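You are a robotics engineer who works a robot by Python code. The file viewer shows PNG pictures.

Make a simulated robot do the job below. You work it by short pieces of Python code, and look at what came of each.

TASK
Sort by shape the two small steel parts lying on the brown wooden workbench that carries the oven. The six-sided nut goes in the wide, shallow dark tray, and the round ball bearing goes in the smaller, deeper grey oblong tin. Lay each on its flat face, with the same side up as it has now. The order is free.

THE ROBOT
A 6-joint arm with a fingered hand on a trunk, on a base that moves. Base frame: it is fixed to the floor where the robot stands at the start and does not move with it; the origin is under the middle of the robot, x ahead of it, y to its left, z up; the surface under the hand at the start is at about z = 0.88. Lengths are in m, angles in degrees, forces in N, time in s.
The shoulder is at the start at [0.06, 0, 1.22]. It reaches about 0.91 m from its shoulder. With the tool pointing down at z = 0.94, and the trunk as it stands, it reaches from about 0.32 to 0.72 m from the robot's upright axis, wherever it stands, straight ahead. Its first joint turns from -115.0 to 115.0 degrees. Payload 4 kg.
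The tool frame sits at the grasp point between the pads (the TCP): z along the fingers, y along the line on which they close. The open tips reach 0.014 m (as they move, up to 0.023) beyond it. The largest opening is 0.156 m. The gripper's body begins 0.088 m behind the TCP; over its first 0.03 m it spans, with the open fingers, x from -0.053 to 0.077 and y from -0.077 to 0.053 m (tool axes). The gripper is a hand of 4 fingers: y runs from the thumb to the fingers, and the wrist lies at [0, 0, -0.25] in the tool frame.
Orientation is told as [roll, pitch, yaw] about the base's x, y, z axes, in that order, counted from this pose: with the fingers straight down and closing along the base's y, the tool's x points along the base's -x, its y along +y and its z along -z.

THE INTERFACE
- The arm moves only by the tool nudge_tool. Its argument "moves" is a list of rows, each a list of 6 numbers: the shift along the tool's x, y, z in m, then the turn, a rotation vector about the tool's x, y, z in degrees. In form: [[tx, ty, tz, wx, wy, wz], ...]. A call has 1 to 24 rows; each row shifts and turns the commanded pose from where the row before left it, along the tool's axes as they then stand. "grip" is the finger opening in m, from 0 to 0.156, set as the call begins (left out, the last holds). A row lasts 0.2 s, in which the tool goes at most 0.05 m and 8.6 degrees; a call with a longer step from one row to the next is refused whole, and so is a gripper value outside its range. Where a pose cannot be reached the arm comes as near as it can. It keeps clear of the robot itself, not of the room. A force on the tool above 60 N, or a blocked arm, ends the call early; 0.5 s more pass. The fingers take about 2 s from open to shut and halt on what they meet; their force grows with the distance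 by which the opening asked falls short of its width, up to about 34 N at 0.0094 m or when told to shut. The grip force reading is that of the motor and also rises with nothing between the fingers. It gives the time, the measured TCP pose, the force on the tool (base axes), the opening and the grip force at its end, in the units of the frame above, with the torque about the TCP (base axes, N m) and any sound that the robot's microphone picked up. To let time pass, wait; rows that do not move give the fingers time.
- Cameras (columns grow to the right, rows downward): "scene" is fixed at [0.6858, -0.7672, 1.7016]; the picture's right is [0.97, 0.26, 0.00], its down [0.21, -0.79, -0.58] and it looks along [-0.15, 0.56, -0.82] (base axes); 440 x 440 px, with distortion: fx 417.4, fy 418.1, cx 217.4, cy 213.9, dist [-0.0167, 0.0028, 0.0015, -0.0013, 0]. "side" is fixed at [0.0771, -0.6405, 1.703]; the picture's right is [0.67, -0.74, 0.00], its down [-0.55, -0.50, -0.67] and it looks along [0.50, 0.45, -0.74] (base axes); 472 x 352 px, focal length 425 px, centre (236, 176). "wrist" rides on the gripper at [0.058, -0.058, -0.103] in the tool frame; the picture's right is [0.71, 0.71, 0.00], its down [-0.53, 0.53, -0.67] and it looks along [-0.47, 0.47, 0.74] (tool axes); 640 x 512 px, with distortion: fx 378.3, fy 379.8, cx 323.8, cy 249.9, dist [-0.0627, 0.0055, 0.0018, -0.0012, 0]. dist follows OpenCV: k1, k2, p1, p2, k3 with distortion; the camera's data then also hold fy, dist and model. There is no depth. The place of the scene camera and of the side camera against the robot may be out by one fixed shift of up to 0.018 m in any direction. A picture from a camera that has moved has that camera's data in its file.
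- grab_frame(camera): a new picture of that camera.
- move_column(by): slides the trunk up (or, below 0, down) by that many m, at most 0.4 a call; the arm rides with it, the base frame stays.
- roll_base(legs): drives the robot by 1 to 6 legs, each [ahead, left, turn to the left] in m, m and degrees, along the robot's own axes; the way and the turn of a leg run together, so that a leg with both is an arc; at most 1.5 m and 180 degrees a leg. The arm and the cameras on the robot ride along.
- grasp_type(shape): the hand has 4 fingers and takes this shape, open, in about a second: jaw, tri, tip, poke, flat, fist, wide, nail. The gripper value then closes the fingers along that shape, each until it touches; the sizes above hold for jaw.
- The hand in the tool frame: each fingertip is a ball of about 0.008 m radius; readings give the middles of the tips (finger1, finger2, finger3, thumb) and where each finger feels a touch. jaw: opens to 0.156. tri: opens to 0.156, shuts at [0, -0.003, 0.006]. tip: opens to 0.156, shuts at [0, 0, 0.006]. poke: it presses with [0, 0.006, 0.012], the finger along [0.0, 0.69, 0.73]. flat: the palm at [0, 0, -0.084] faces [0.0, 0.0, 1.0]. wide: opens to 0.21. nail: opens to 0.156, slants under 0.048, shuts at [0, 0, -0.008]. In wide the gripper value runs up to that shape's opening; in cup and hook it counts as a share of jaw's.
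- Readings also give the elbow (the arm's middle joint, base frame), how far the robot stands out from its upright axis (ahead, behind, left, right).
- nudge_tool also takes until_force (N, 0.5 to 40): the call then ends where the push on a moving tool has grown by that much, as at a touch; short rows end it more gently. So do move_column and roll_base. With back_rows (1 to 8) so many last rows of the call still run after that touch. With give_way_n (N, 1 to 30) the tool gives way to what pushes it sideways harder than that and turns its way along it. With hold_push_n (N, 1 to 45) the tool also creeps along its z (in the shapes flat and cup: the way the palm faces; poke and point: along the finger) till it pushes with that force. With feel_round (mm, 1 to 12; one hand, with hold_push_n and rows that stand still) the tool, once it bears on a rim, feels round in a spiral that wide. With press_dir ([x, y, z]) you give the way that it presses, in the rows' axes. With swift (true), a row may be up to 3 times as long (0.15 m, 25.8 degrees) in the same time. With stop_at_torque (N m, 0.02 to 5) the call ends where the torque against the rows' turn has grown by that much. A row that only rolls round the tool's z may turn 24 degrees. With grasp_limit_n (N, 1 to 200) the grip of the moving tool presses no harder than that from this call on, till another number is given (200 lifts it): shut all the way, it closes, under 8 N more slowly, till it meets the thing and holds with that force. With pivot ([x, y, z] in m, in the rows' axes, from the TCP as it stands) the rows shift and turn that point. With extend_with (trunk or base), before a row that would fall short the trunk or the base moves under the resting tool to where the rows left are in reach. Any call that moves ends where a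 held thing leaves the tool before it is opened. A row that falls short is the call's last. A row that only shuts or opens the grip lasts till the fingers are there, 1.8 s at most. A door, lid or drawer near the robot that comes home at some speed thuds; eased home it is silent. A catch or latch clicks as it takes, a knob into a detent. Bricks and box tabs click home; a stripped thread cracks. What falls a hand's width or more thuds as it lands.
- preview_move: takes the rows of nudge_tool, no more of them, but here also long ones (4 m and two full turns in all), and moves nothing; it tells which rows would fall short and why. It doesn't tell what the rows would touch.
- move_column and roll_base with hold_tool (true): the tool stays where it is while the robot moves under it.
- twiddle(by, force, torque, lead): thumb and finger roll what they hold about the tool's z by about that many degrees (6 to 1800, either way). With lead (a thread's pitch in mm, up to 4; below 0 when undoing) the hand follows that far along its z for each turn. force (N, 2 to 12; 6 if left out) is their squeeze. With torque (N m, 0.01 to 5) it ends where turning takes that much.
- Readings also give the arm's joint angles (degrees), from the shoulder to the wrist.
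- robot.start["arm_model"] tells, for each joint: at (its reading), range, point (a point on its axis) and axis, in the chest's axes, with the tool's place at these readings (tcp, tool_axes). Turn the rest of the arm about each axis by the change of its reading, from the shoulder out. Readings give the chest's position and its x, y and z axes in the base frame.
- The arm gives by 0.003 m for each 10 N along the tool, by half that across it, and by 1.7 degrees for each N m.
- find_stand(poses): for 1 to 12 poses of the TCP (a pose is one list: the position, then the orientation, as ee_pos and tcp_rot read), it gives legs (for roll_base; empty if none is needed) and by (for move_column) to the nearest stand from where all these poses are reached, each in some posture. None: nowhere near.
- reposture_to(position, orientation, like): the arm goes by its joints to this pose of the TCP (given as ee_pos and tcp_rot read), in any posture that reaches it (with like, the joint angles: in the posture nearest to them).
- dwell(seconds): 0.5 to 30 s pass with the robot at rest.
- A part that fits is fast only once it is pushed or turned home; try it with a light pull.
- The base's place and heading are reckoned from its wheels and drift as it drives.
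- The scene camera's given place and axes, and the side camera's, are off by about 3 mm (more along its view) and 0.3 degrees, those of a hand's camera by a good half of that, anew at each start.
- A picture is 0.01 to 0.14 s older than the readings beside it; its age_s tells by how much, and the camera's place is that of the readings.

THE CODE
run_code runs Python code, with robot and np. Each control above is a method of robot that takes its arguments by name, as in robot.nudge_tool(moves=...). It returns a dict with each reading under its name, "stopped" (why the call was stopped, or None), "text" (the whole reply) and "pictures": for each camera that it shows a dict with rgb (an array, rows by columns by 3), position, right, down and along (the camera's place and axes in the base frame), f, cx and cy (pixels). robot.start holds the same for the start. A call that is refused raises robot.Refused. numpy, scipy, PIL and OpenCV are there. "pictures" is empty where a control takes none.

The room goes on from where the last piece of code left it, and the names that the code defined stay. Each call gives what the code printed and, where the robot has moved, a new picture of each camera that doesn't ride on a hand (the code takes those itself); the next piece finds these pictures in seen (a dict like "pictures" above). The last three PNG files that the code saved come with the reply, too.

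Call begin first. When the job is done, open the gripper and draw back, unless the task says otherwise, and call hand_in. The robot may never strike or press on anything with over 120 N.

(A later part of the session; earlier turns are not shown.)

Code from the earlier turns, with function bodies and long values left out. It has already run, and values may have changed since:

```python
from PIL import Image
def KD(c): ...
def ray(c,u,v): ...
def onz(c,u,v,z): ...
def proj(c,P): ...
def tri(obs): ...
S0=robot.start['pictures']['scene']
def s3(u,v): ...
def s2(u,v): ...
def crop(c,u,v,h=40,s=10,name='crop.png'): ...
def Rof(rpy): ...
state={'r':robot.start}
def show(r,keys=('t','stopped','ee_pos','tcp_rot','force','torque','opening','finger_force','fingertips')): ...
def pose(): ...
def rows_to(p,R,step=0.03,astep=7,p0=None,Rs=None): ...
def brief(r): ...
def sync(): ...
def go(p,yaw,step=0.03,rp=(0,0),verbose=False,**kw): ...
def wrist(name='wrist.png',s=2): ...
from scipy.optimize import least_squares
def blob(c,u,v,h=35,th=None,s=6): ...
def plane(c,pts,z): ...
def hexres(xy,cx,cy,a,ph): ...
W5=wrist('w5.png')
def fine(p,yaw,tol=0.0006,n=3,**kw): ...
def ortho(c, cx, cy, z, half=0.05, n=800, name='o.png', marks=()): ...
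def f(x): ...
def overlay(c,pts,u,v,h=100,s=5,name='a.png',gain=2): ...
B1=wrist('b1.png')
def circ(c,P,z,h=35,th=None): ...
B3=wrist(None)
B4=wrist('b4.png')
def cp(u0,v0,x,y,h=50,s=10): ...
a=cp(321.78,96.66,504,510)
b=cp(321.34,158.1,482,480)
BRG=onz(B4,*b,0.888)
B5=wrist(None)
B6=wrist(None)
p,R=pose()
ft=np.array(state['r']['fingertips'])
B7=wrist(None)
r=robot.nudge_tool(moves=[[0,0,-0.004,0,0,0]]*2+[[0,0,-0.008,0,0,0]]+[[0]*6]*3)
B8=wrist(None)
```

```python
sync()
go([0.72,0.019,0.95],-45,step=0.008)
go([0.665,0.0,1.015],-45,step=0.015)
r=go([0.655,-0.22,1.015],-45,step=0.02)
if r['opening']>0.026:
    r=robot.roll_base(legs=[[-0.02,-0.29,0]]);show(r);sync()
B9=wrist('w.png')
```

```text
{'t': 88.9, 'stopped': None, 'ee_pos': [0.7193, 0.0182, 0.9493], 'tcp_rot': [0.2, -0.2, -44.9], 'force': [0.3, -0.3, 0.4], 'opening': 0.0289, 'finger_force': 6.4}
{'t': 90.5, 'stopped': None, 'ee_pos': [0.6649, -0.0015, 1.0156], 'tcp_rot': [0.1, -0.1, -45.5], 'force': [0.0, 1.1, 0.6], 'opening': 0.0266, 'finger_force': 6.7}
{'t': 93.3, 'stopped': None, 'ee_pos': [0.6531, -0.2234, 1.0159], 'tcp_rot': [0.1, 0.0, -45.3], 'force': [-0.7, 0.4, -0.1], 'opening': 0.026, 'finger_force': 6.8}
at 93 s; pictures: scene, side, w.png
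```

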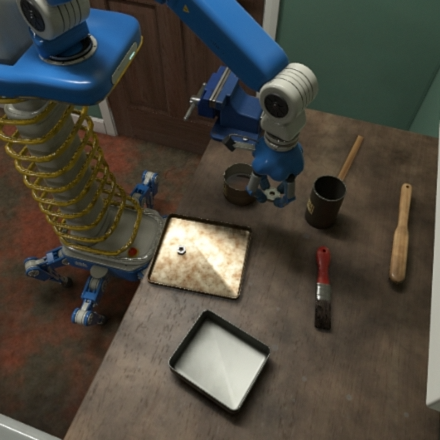

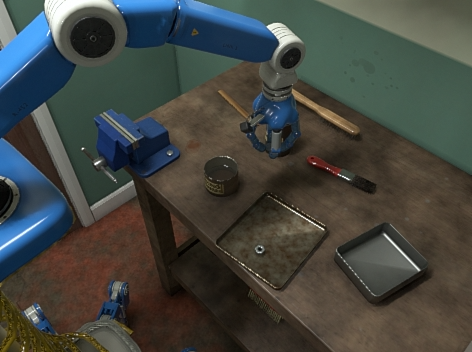

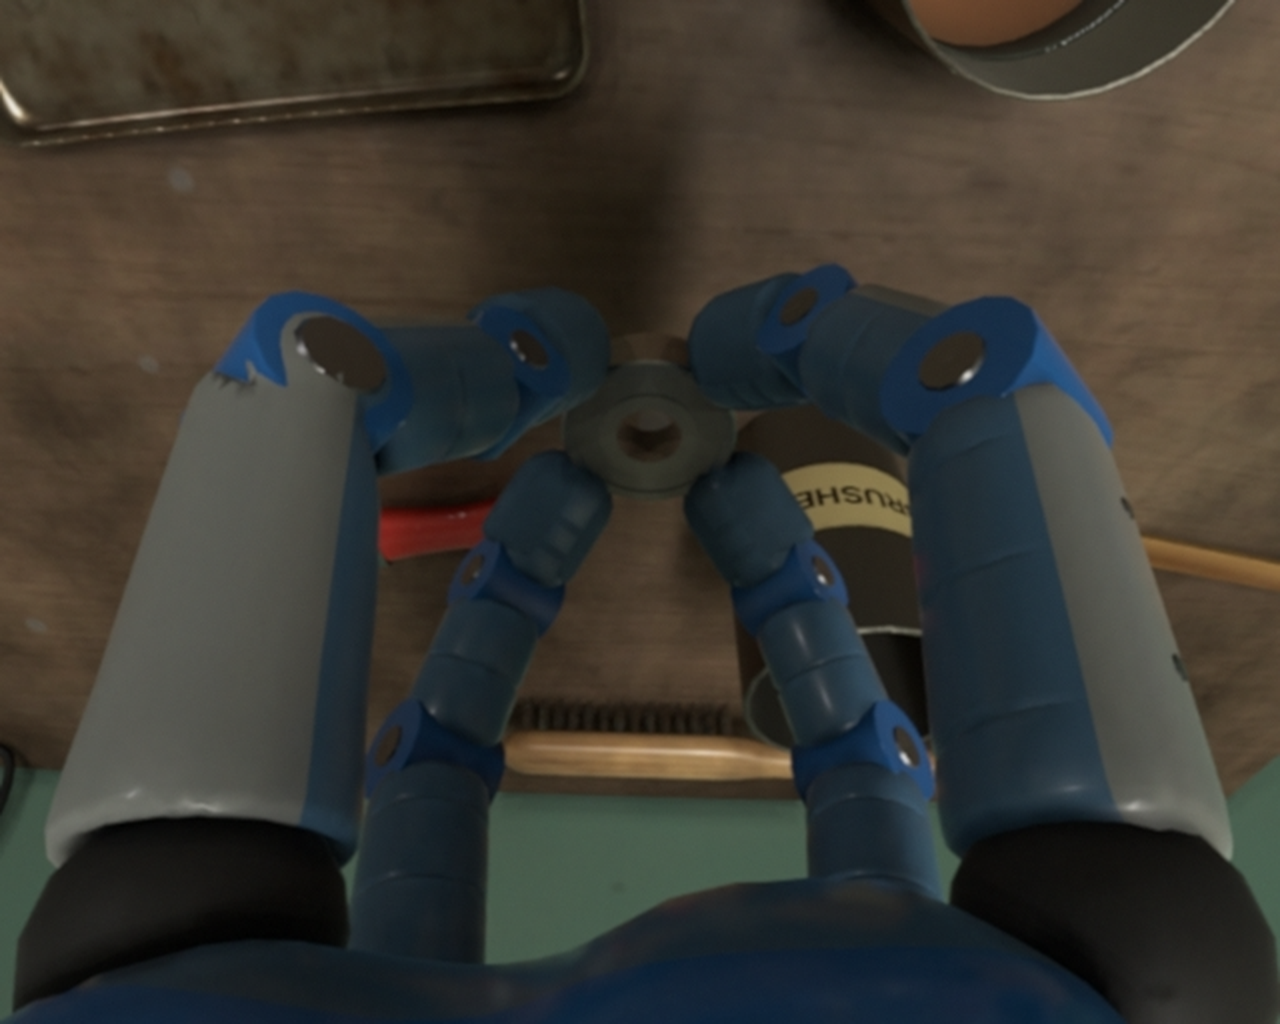

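```python
print(state['r']['text'])
overlay(B9,[],324,210,name='a.png')
```

```text
t: 93.3
ee_pos: [0.6531, -0.2234, 1.0159]
tcp_rot: [0.1, 0.0, -45.3]
force: [-0.7, 0.4, -0.1]
torque: [0.0, 0.01, -0.03]
opening: 0.026
finger_force: 6.8
shape: jaw
fingertips: [[0.0205, 0.0006, 0.0056], [0.0001, 0.0214, 0.0069], [-0.0224, 0.0006, 0.006], [0.0, -0.0216, 0.0073]]
touch: [[0.015, -0.0002, 0.0063], [-0.001, 0.0163, 0.006], [-0.0169, 0.0, 0.006], [-0.0003, -0.0152, 0.0066]]
joint angles: [22.5, 49.4, 0.0, 67.7, 0.1, 62.9, -67.1]
elbow: [0.3508, -0.1003, 1.3933]
joints allow a turn about the tool's z of: [240.0, -100.0]
trunk travel left (down, up): [-0.774, 0.216]
robot x, y, heading: [0.0508, 0.0004, 0.3]
stands out: [0.658, 0.317, 0.373, 0.372]
chest position: [0.0509, -0.0017, 1.2185]
chest axes: [[1.0, 0.0013, -0.0001], [-0.0013, 1.0, 0.0006], [0.0001, -0.0006, 1.0]]
at 93 s; pictures: a.png
```

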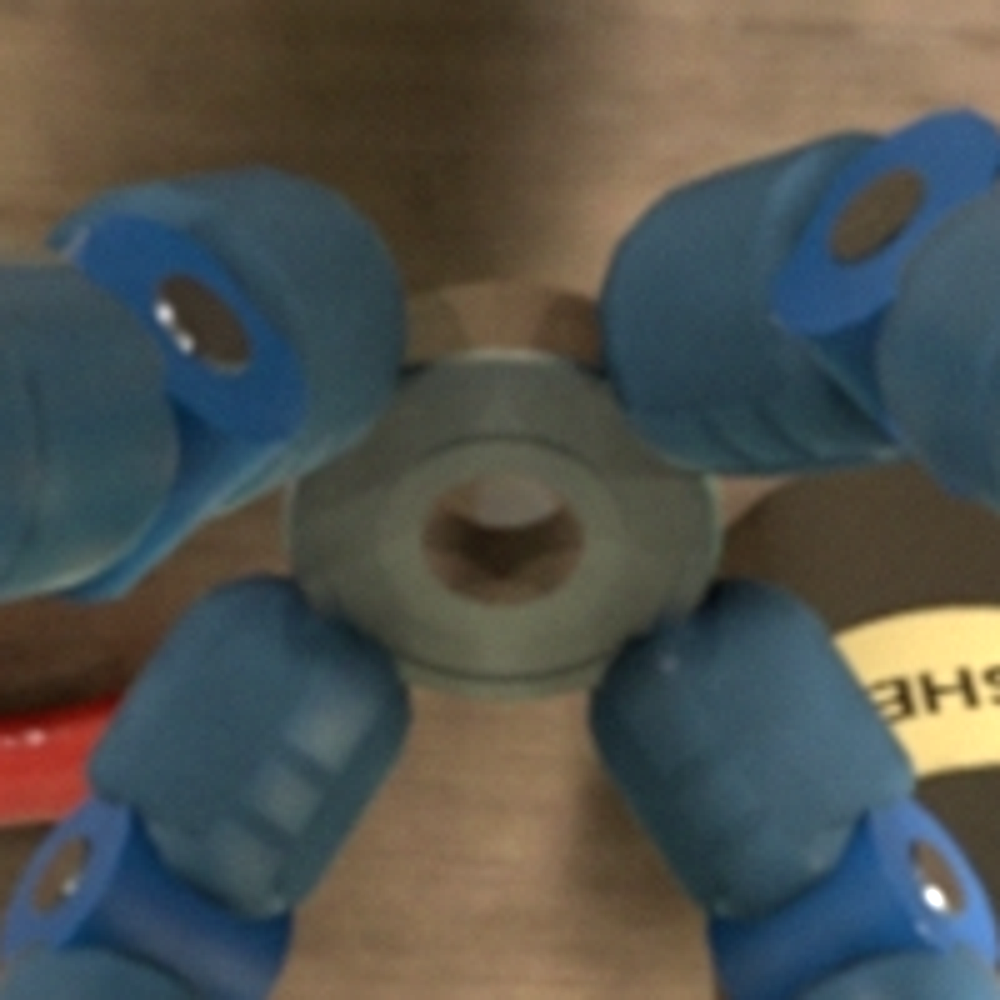

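```python
go([0.652,-0.25,0.975],-45,step=0.012)
r=robot.roll_base(legs=[[-0.02,-0.28,0]]);show(r);sync()
B10=wrist('w.png')
```

```text
{'t': 94.7, 'stopped': None, 'ee_pos': [0.6493, -0.2527, 0.9748], 'tcp_rot': [0.1, 0.0, -45.5], 'force': [0.7, 0.4, -0.5], 'opening': 0.026, 'finger_force': 7.4}
t: 99.5
ee_pos: [0.6319, -0.5299, 0.9771]
tcp_rot: [0.2, 0.3, -45.2]
force: [0.3, -0.1, 0.1]
torque: [-0.01, -0.04, 0.02]
opening: 0.0268
finger_force: 7.3
shape: jaw
fingertips: [[0.0205, 0.0006, 0.0056], [0.0001, 0.0214, 0.0069], [-0.0224, 0.0006, 0.006], [0.0008, -0.0214, 0.0061]]
touch: [[0.016, -0.0008, 0.0058], [-0.0005, 0.0158, 0.0059], [-0.0164, -0.0007, 0.0056], [0.0006, -0.0148, 0.0058]]
joint angles: [25.2, 54.7, 0.0, 65.2, 0.2, 60.3, -69.9]
elbow: [0.3436, -0.3931, 1.366]
trunk travel left (down, up): [-0.774, 0.216]
robot x, y, heading: [0.035, -0.2824, 0.3]
stands out: [0.654, 0.316, 0.371, 0.372]
chest position: [0.0326, -0.2792, 1.2184]
chest axes: [[1.0, 0.0028, 0.0005], [-0.0028, 1.0, 0.0], [-0.0005, 0.0, 1.0]]
at 100 s; pictures: scene, side, w.png
```

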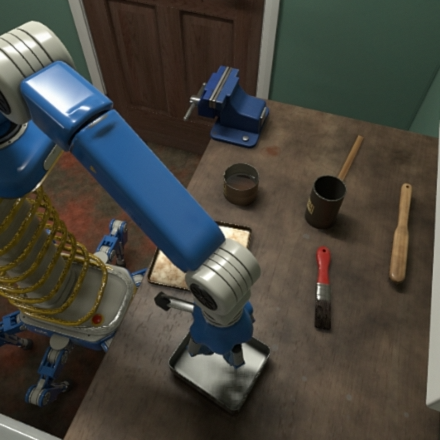

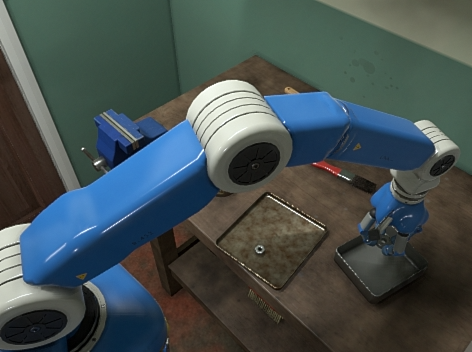

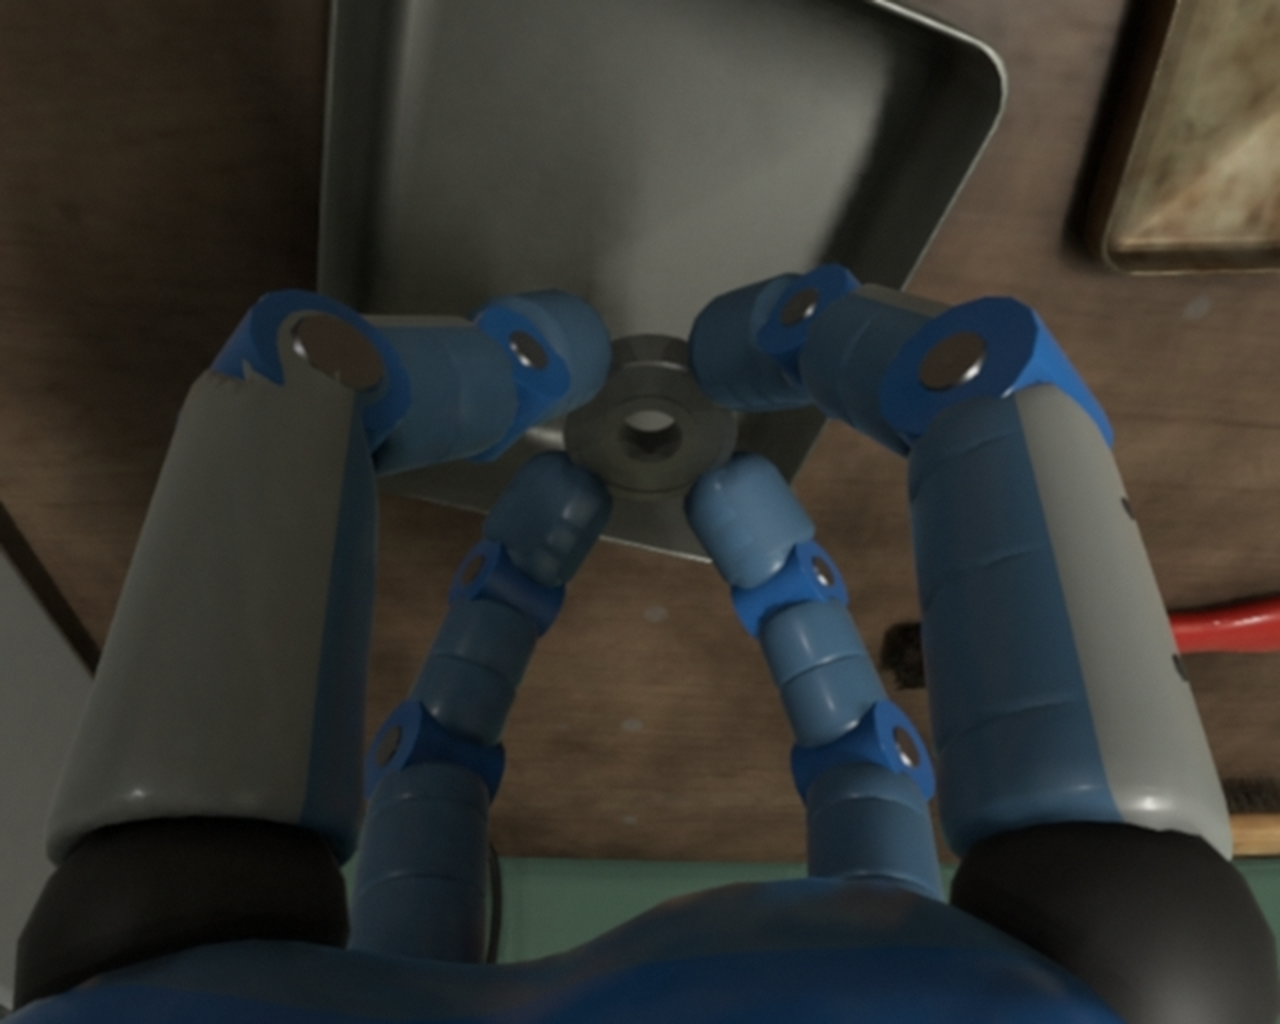

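```python
def rectfit(c,sides,z):
    # sides: near, left(+y), far, right(-y)
    pts=[plane(c,[s2(*q) for q in s],z) for s in sides]
    def f(x):
        e=np.array([np.cos(x[2]),np.sin(x[2])]);n=np.array([-e[1],e[0]])
        return np.concatenate([(pts[0]-x[:2])@e+x[3],(pts[1]-x[:2])@n-x[4],(pts[2]-x[:2])@e-x[3],(pts[3]-x[:2])@n+x[4]])
    s=least_squares(f,[0.63,-0.547,-0.3,0.07,0.06]);return np.round(s.x,4),np.degrees(s.x[2]),np.std(s.fun)
for z in (0.912,0.916,0.92):
    print(z,rectfit(B10,[[(878,0),(965,36)],[(995,128),(905,287),(797,470)],[(385,494),(480,513),(605,540),(712,561)],[(331,5),(324,150),(318,285)]],z))
    print(z,rectfit(W5,[[(565,317),(715,326)],[(740,365),(718,495)],[(495,559),(688,568)],[(470,530),(456,430)]],z))
x,ang,_=rectfit(B10,[[(878,0),(965,36)],[(995,128),(905,287),(797,470)],[(385,494),(480,513),(605,540),(712,561)],[(331,5),(324,150),(318,285)]],0.916)
TIN=x[:2];YAW=ang-45
go([*TIN,0.945],YAW,step=0.008)
B11=wrist('w.png')
```

```text
0.912 (array([ 0.6363, -0.5388, -0.3061,  0.0777,  0.0673]), np.float64(-17.536541168485478), np.float64(0.00042814951760405484))
0.912 (array([ 0.6332, -0.5485, -0.3037,  0.0757,  0.0652]), np.float64(-17.401987112333128), np.float64(0.0001662564972280101))
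0.916 (array([ 0.6343, -0.5386, -0.3061,  0.0758,  0.0657]), np.float64(-17.536541172220318), np.float64(0.00041793724527002576))
0.916 (array([ 0.6302, -0.5474, -0.3037,  0.0746,  0.0643]), np.float64(-17.40198711041225), np.float64(0.0001639790109646424))
0.92 (array([ 0.6322, -0.5383, -0.3061,  0.074 ,  0.0641]), np.float64(-17.53654117511062), np.float64(0.00040772497293600166))
0.92 (array([ 0.6272, -0.5462, -0.3037,  0.0736,  0.0634]), np.float64(-17.401987112480306), np.float64(0.0001617015247012361))
{'t': 101.0, 'stopped': None, 'ee_pos': [0.6371, -0.5394, 0.9439], 'tcp_rot': [-0.1, 0.0, -62.6], 'force': [0.3, -0.6, -0.1], 'opening': 0.0269, 'finger_force': 7.2}
at 101 s; pictures: scene, side, w.png
```

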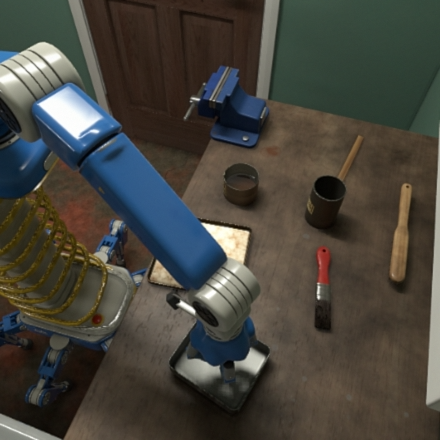

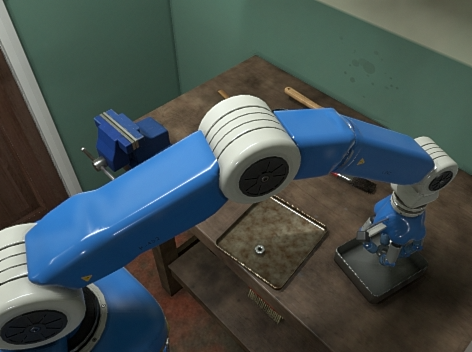

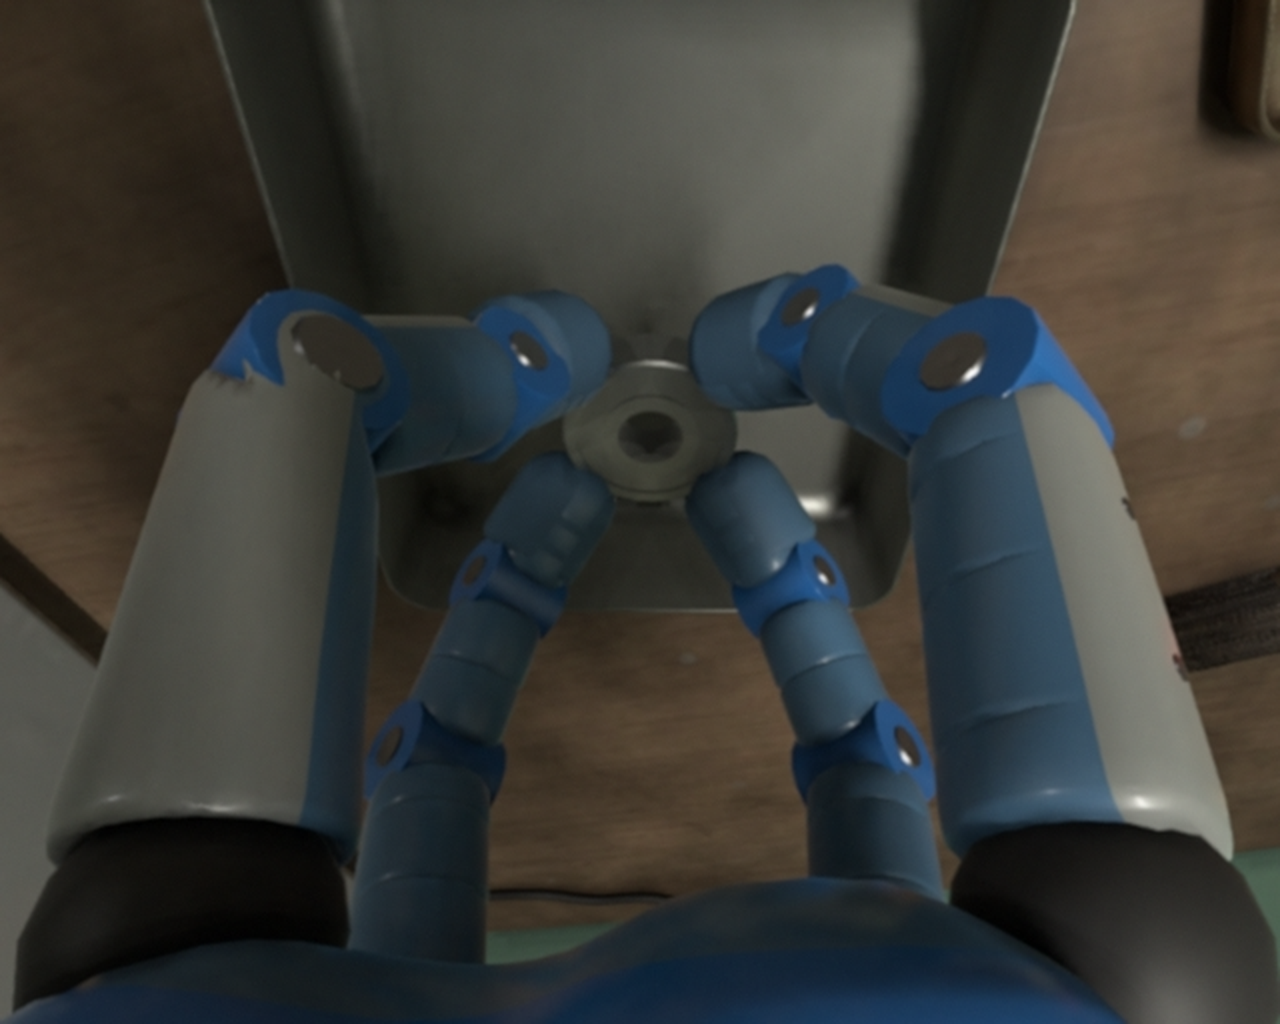

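```python
r=robot.nudge_tool(moves=[[0.0003,-0.0004,0.005,0,0,0]]*7+[[0,0,0.001,0,0,0]]*17,until_force=2.5);show(r)
B12=wrist('w.png')
```

```text
t: 105.4
ee_pos: [0.63, -0.5394, 0.8988]
tcp_rot: [-0.1, -0.2, -62.4]
force: [0.7, -0.4, -0.4]
torque: [0.0, 0.01, -0.02]
opening: 0.0271
finger_force: 7.0
shape: jaw
fingertips: [[0.0205, 0.0006, 0.0056], [0.0001, 0.0214, 0.0069], [-0.0224, 0.0006, 0.006], [0.0008, -0.0214, 0.0061]]
touch: [[0.015, 0.0007, 0.0058], [-0.0005, 0.017, 0.0074], [-0.0156, 0.0003, 0.0054], [0.0006, -0.0153, 0.0053]]
joint angles: [25.9, 63.1, 0.0, 63.0, -0.1, 53.9, -53.2]
elbow: [0.3567, -0.4077, 1.324]
joints allow a turn about the tool's z of: [220.0, -120.0]
trunk travel left (down, up): [-0.774, 0.216]
robot x, y, heading: [0.035, -0.2826, 0.3]
stands out: [0.658, 0.316, 0.371, 0.372]
chest position: [0.033, -0.2793, 1.2184]
chest axes: [[1.0, 0.0028, 0.0001], [-0.0028, 1.0, -0.0001], [-0.0001, 0.0001, 1.0]]
stopped in row 19: the force on the tool changed by as much as was asked; the commanded pose now lies on the row's line, as far along as the tool got
at 105 s; pictures: scene, side, w.png
```

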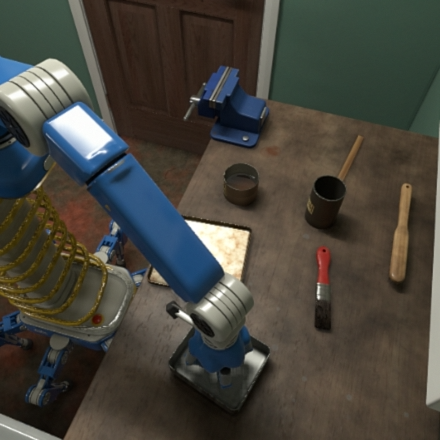

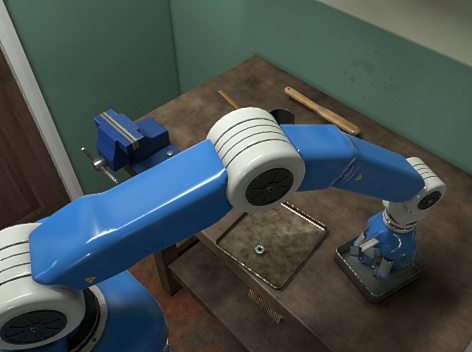

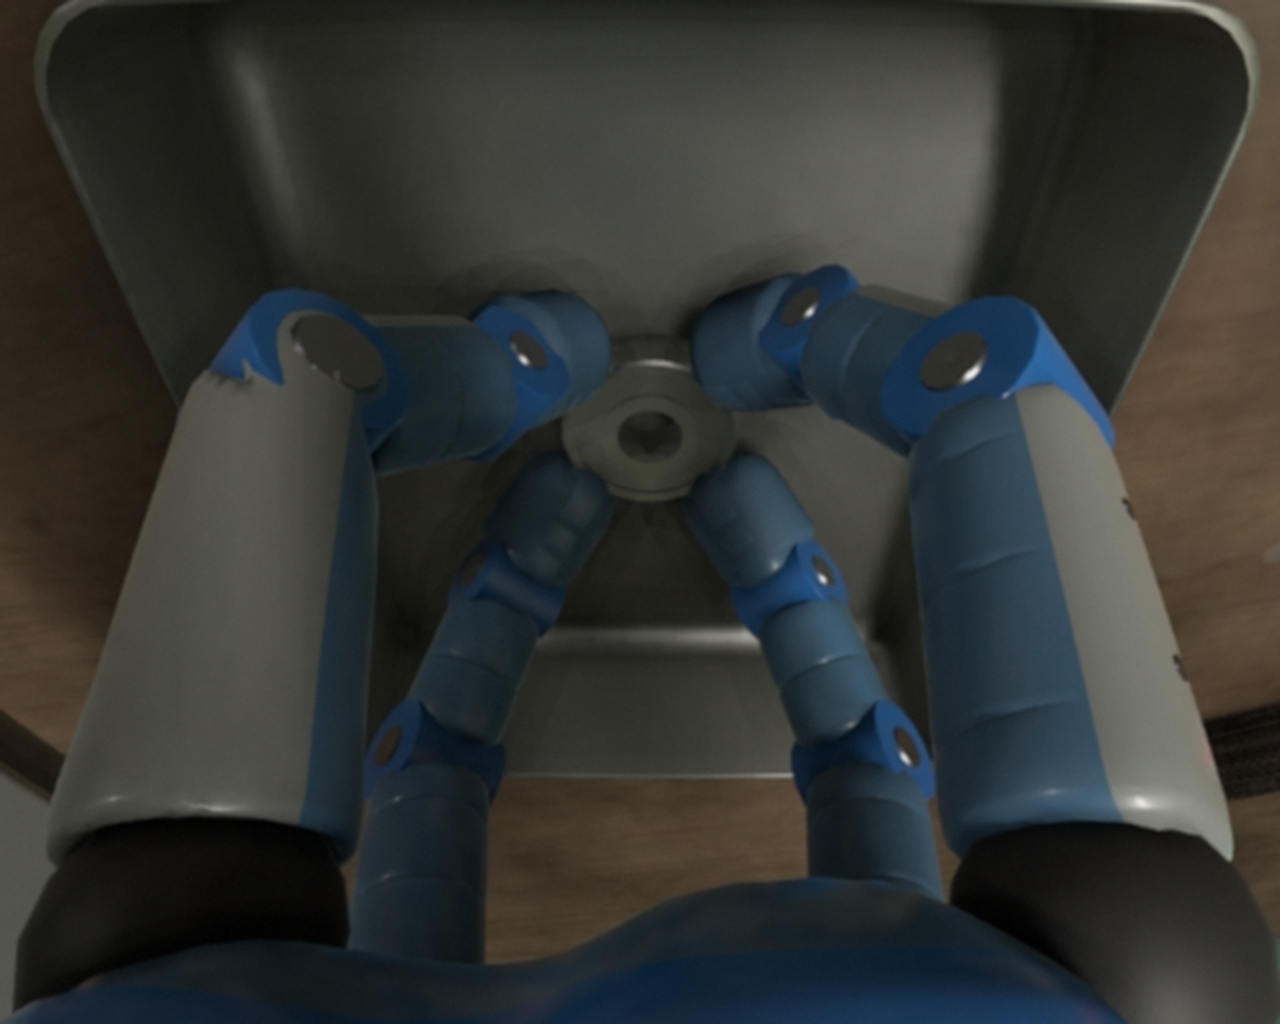

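```python
r=robot.nudge_tool(moves=[[0]*6]*4,hold_push_n=2);show(r)
if r['mean force'][2]>0.8:
    r=robot.nudge_tool(moves=[[0]*6]*5,grip=0.044);show(r)
    B13=wrist('w13.png')
    r=robot.nudge_tool(moves=[[0,0,-0.005,0,0,0]]*4+[[0,0,-0.02,0,0,0]]*4+[[0]*6]);brief(r);sync()
    B14=wrist('w14.png')
```

```text
t: 106.3
ee_pos: [0.6302, -0.5396, 0.8987]
tcp_rot: [0.0, -0.2, -62.4]
force: [-1.0, -0.4, 1.0]
mean force: [-0.29, -0.27, 1.09]
torque: [0.0, -0.04, -0.02]
opening: 0.0272
finger_force: 7.2
shape: jaw
fingertips: [[0.0205, 0.0006, 0.0056], [0.0001, 0.0214, 0.0069], [-0.0224, 0.0006, 0.006], [0.0008, -0.0214, 0.0061]]
touch: [[0.0144, 0.0, 0.006], [0.0001, 0.0168, 0.0076], [-0.016, -0.0004, 0.0063], [0.0004, -0.0157, 0.0073]]
joint angles: [25.9, 63.2, 0.0, 63.0, -0.1, 53.9, -53.2]
elbow: [0.3589, -0.4071, 1.325]
joints allow a turn about the tool's z of: [220.0, -120.0]
trunk travel left (down, up): [-0.774, 0.216]
robot x, y, heading: [0.035, -0.2826, 0.3]
stands out: [0.658, 0.316, 0.371, 0.372]
chest position: [0.0329, -0.2793, 1.2185]
chest axes: [[1.0, 0.0028, 0.0002], [-0.0028, 1.0, -0.0001], [-0.0002, 0.0001, 1.0]]
t: 108.6
ee_pos: [0.6301, -0.5397, 0.8987]
tcp_rot: [-0.1, -0.2, -62.4]
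force: [0.7, -0.6, 1.3]
mean force: [-0.04, -0.07, 1.73]
torque: [0.03, -0.02, 0.02]
opening: 0.0447
finger_force: 0.0
shape: jaw
fingertips: [[0.0312, -0.0001, 0.0065], [0.0, 0.0298, 0.0057], [-0.0302, 0.0001, 0.006], [-0.0006, -0.0287, 0.0062]]
touch: [[0.0292, 0.0014, 0.0149], [0.0017, 0.029, 0.0155], [-0.0297, -0.0015, 0.0152], -]
joint angles: [25.9, 63.2, 0.0, 62.9, -0.1, 53.9, -53.2]
elbow: [0.3589, -0.4071, 1.325]
joints allow a turn about the tool's z of: [220.0, -120.0]
trunk travel left (down, up): [-0.774, 0.216]
robot x, y, heading: [0.035, -0.2826, 0.3]
stands out: [0.664, 0.316, 0.371, 0.372]
chest position: [0.0329, -0.2793, 1.2185]
chest axes: [[1.0, 0.0028, 0.0002], [-0.0028, 1.0, 0.0], [-0.0002, 0.0, 1.0]]
{'t': 110.8, 'stopped': None, 'ee_pos': [0.6307, -0.539, 0.9971], 'tcp_rot': [-0.1, -0.2, -62.4], 'force': [-0.1, 0.0, -0.8], 'opening': 0.0437, 'finger_force': 0.0}
at 111 s; pictures: scene, side, w13.png, w14.png
```

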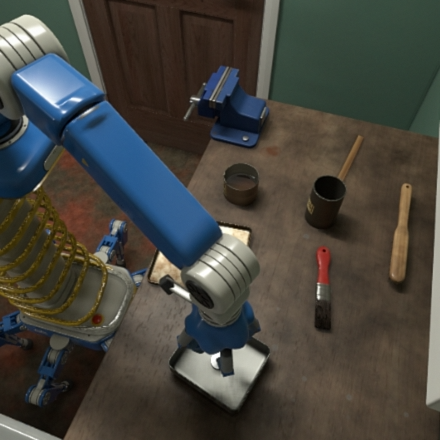

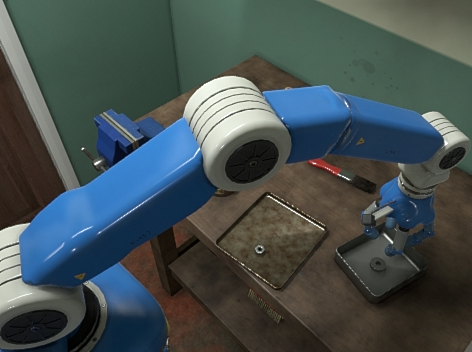

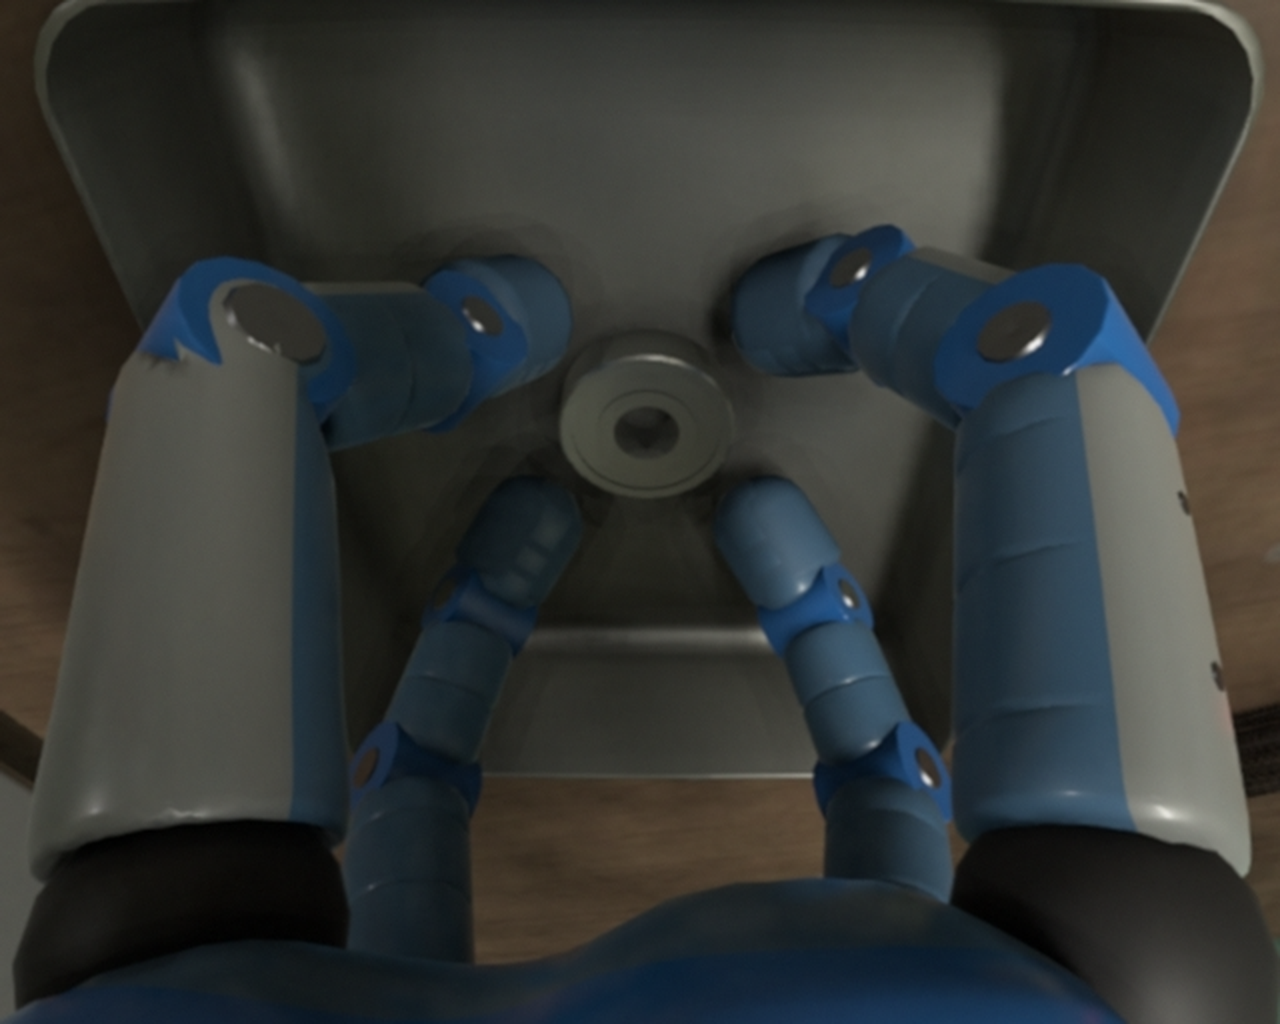

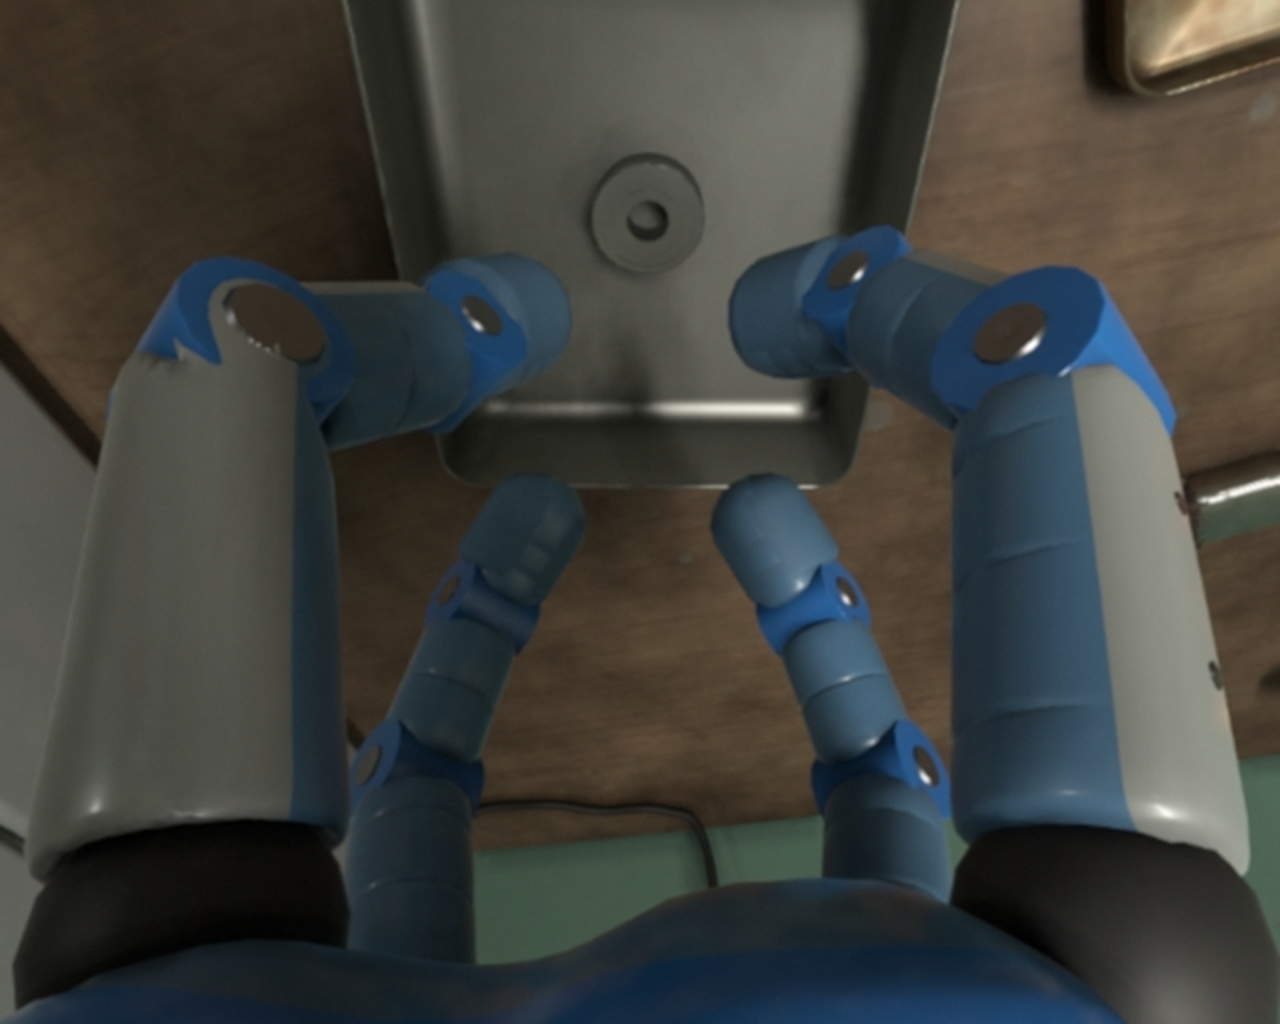

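```python
go([0.60,-0.52,1.10],-55)
go([0.45,-0.42,1.14],-45,grip=0.156)
F=wrist('w.png')
go([0.42,-0.15,1.16],-30)
r=robot.dwell(seconds=1);brief(r)
S=robot.grab_frame(camera='scene')['pictures']['scene']
Image.fromarray(np.hstack([S0['rgb'][50:,130:],S['rgb'][50:,130:]])).resize((1550,975),Image.LANCZOS).save('cmp.png')
```

```text
{'t': 112.3, 'stopped': None, 'ee_pos': [0.6013, -0.5189, 1.1022], 'tcp_rot': [0.2, 0.2, -55.2], 'force': [-0.3, 0.5, -0.8], 'opening': 0.0437, 'finger_force': 0.2}
{'t': 115.0, 'stopped': None, 'ee_pos': [0.4514, -0.419, 1.1403], 'tcp_rot': [0.3, 0.3, -45.5], 'force': [-0.1, -1.7, 0.7], 'opening': 0.1555, 'finger_force': 0.1}
{'t': 118.4, 'stopped': None, 'ee_pos': [0.4218, -0.1489, 1.1624], 'tcp_rot': [0.2, 0.0, -30.2], 'force': [-0.4, 0.1, 0.1], 'opening': 0.1555, 'finger_force': 0.1}
{'t': 119.4, 'stopped': None, 'ee_pos': [0.4219, -0.1486, 1.1623], 'tcp_rot': [0.2, 0.0, -30.2], 'force': [1.1, -0.4, 1.6], 'opening': 0.1555, 'finger_force': 0.0}
at 119 s; pictures: scene, side, w.png, cmp.png
```

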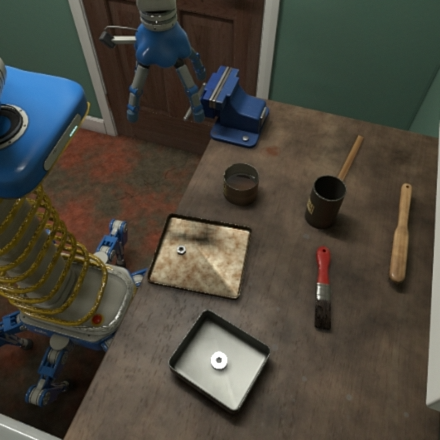

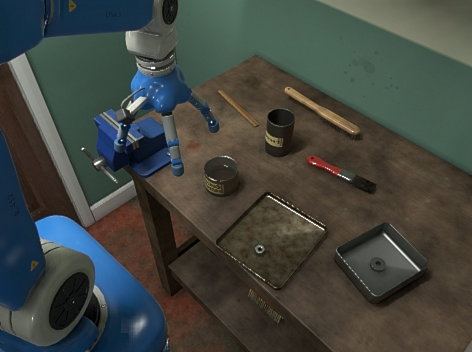

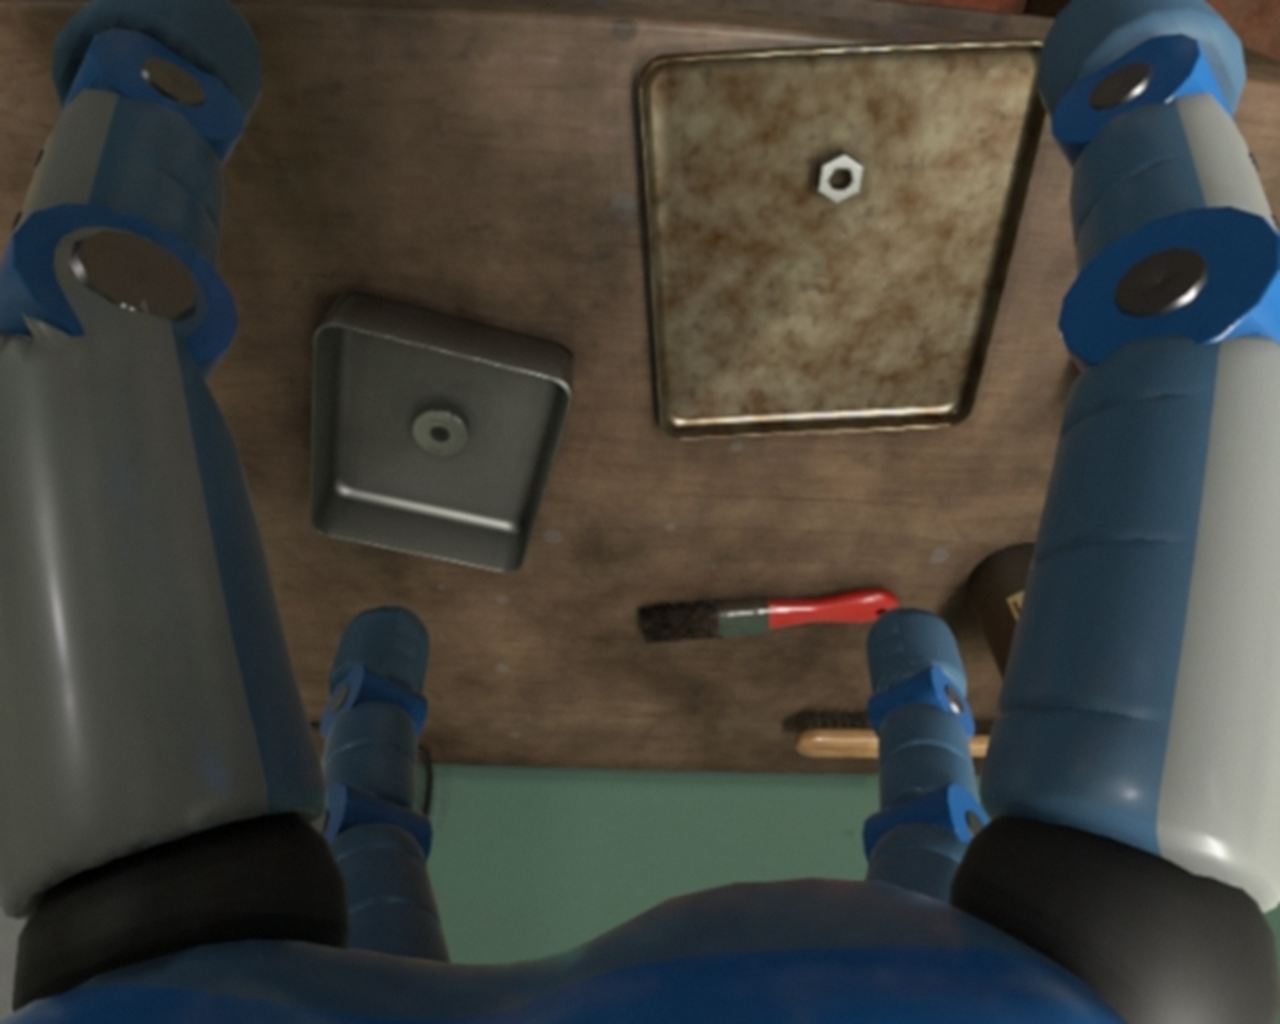

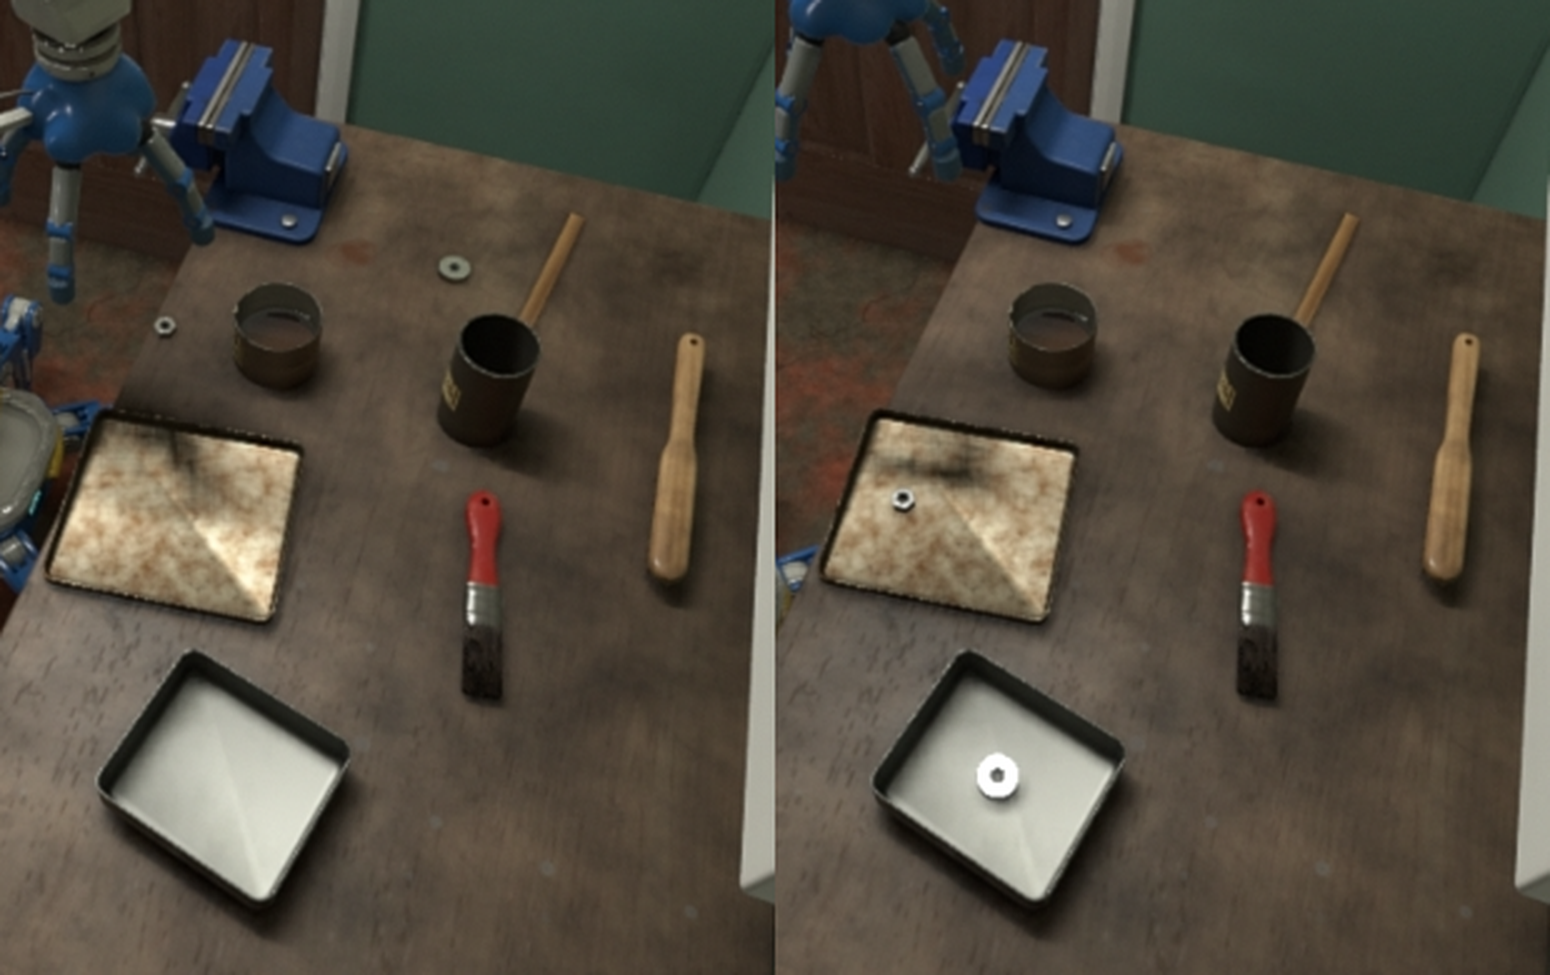

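Request:
hand_in()

```text
Handed in.
```

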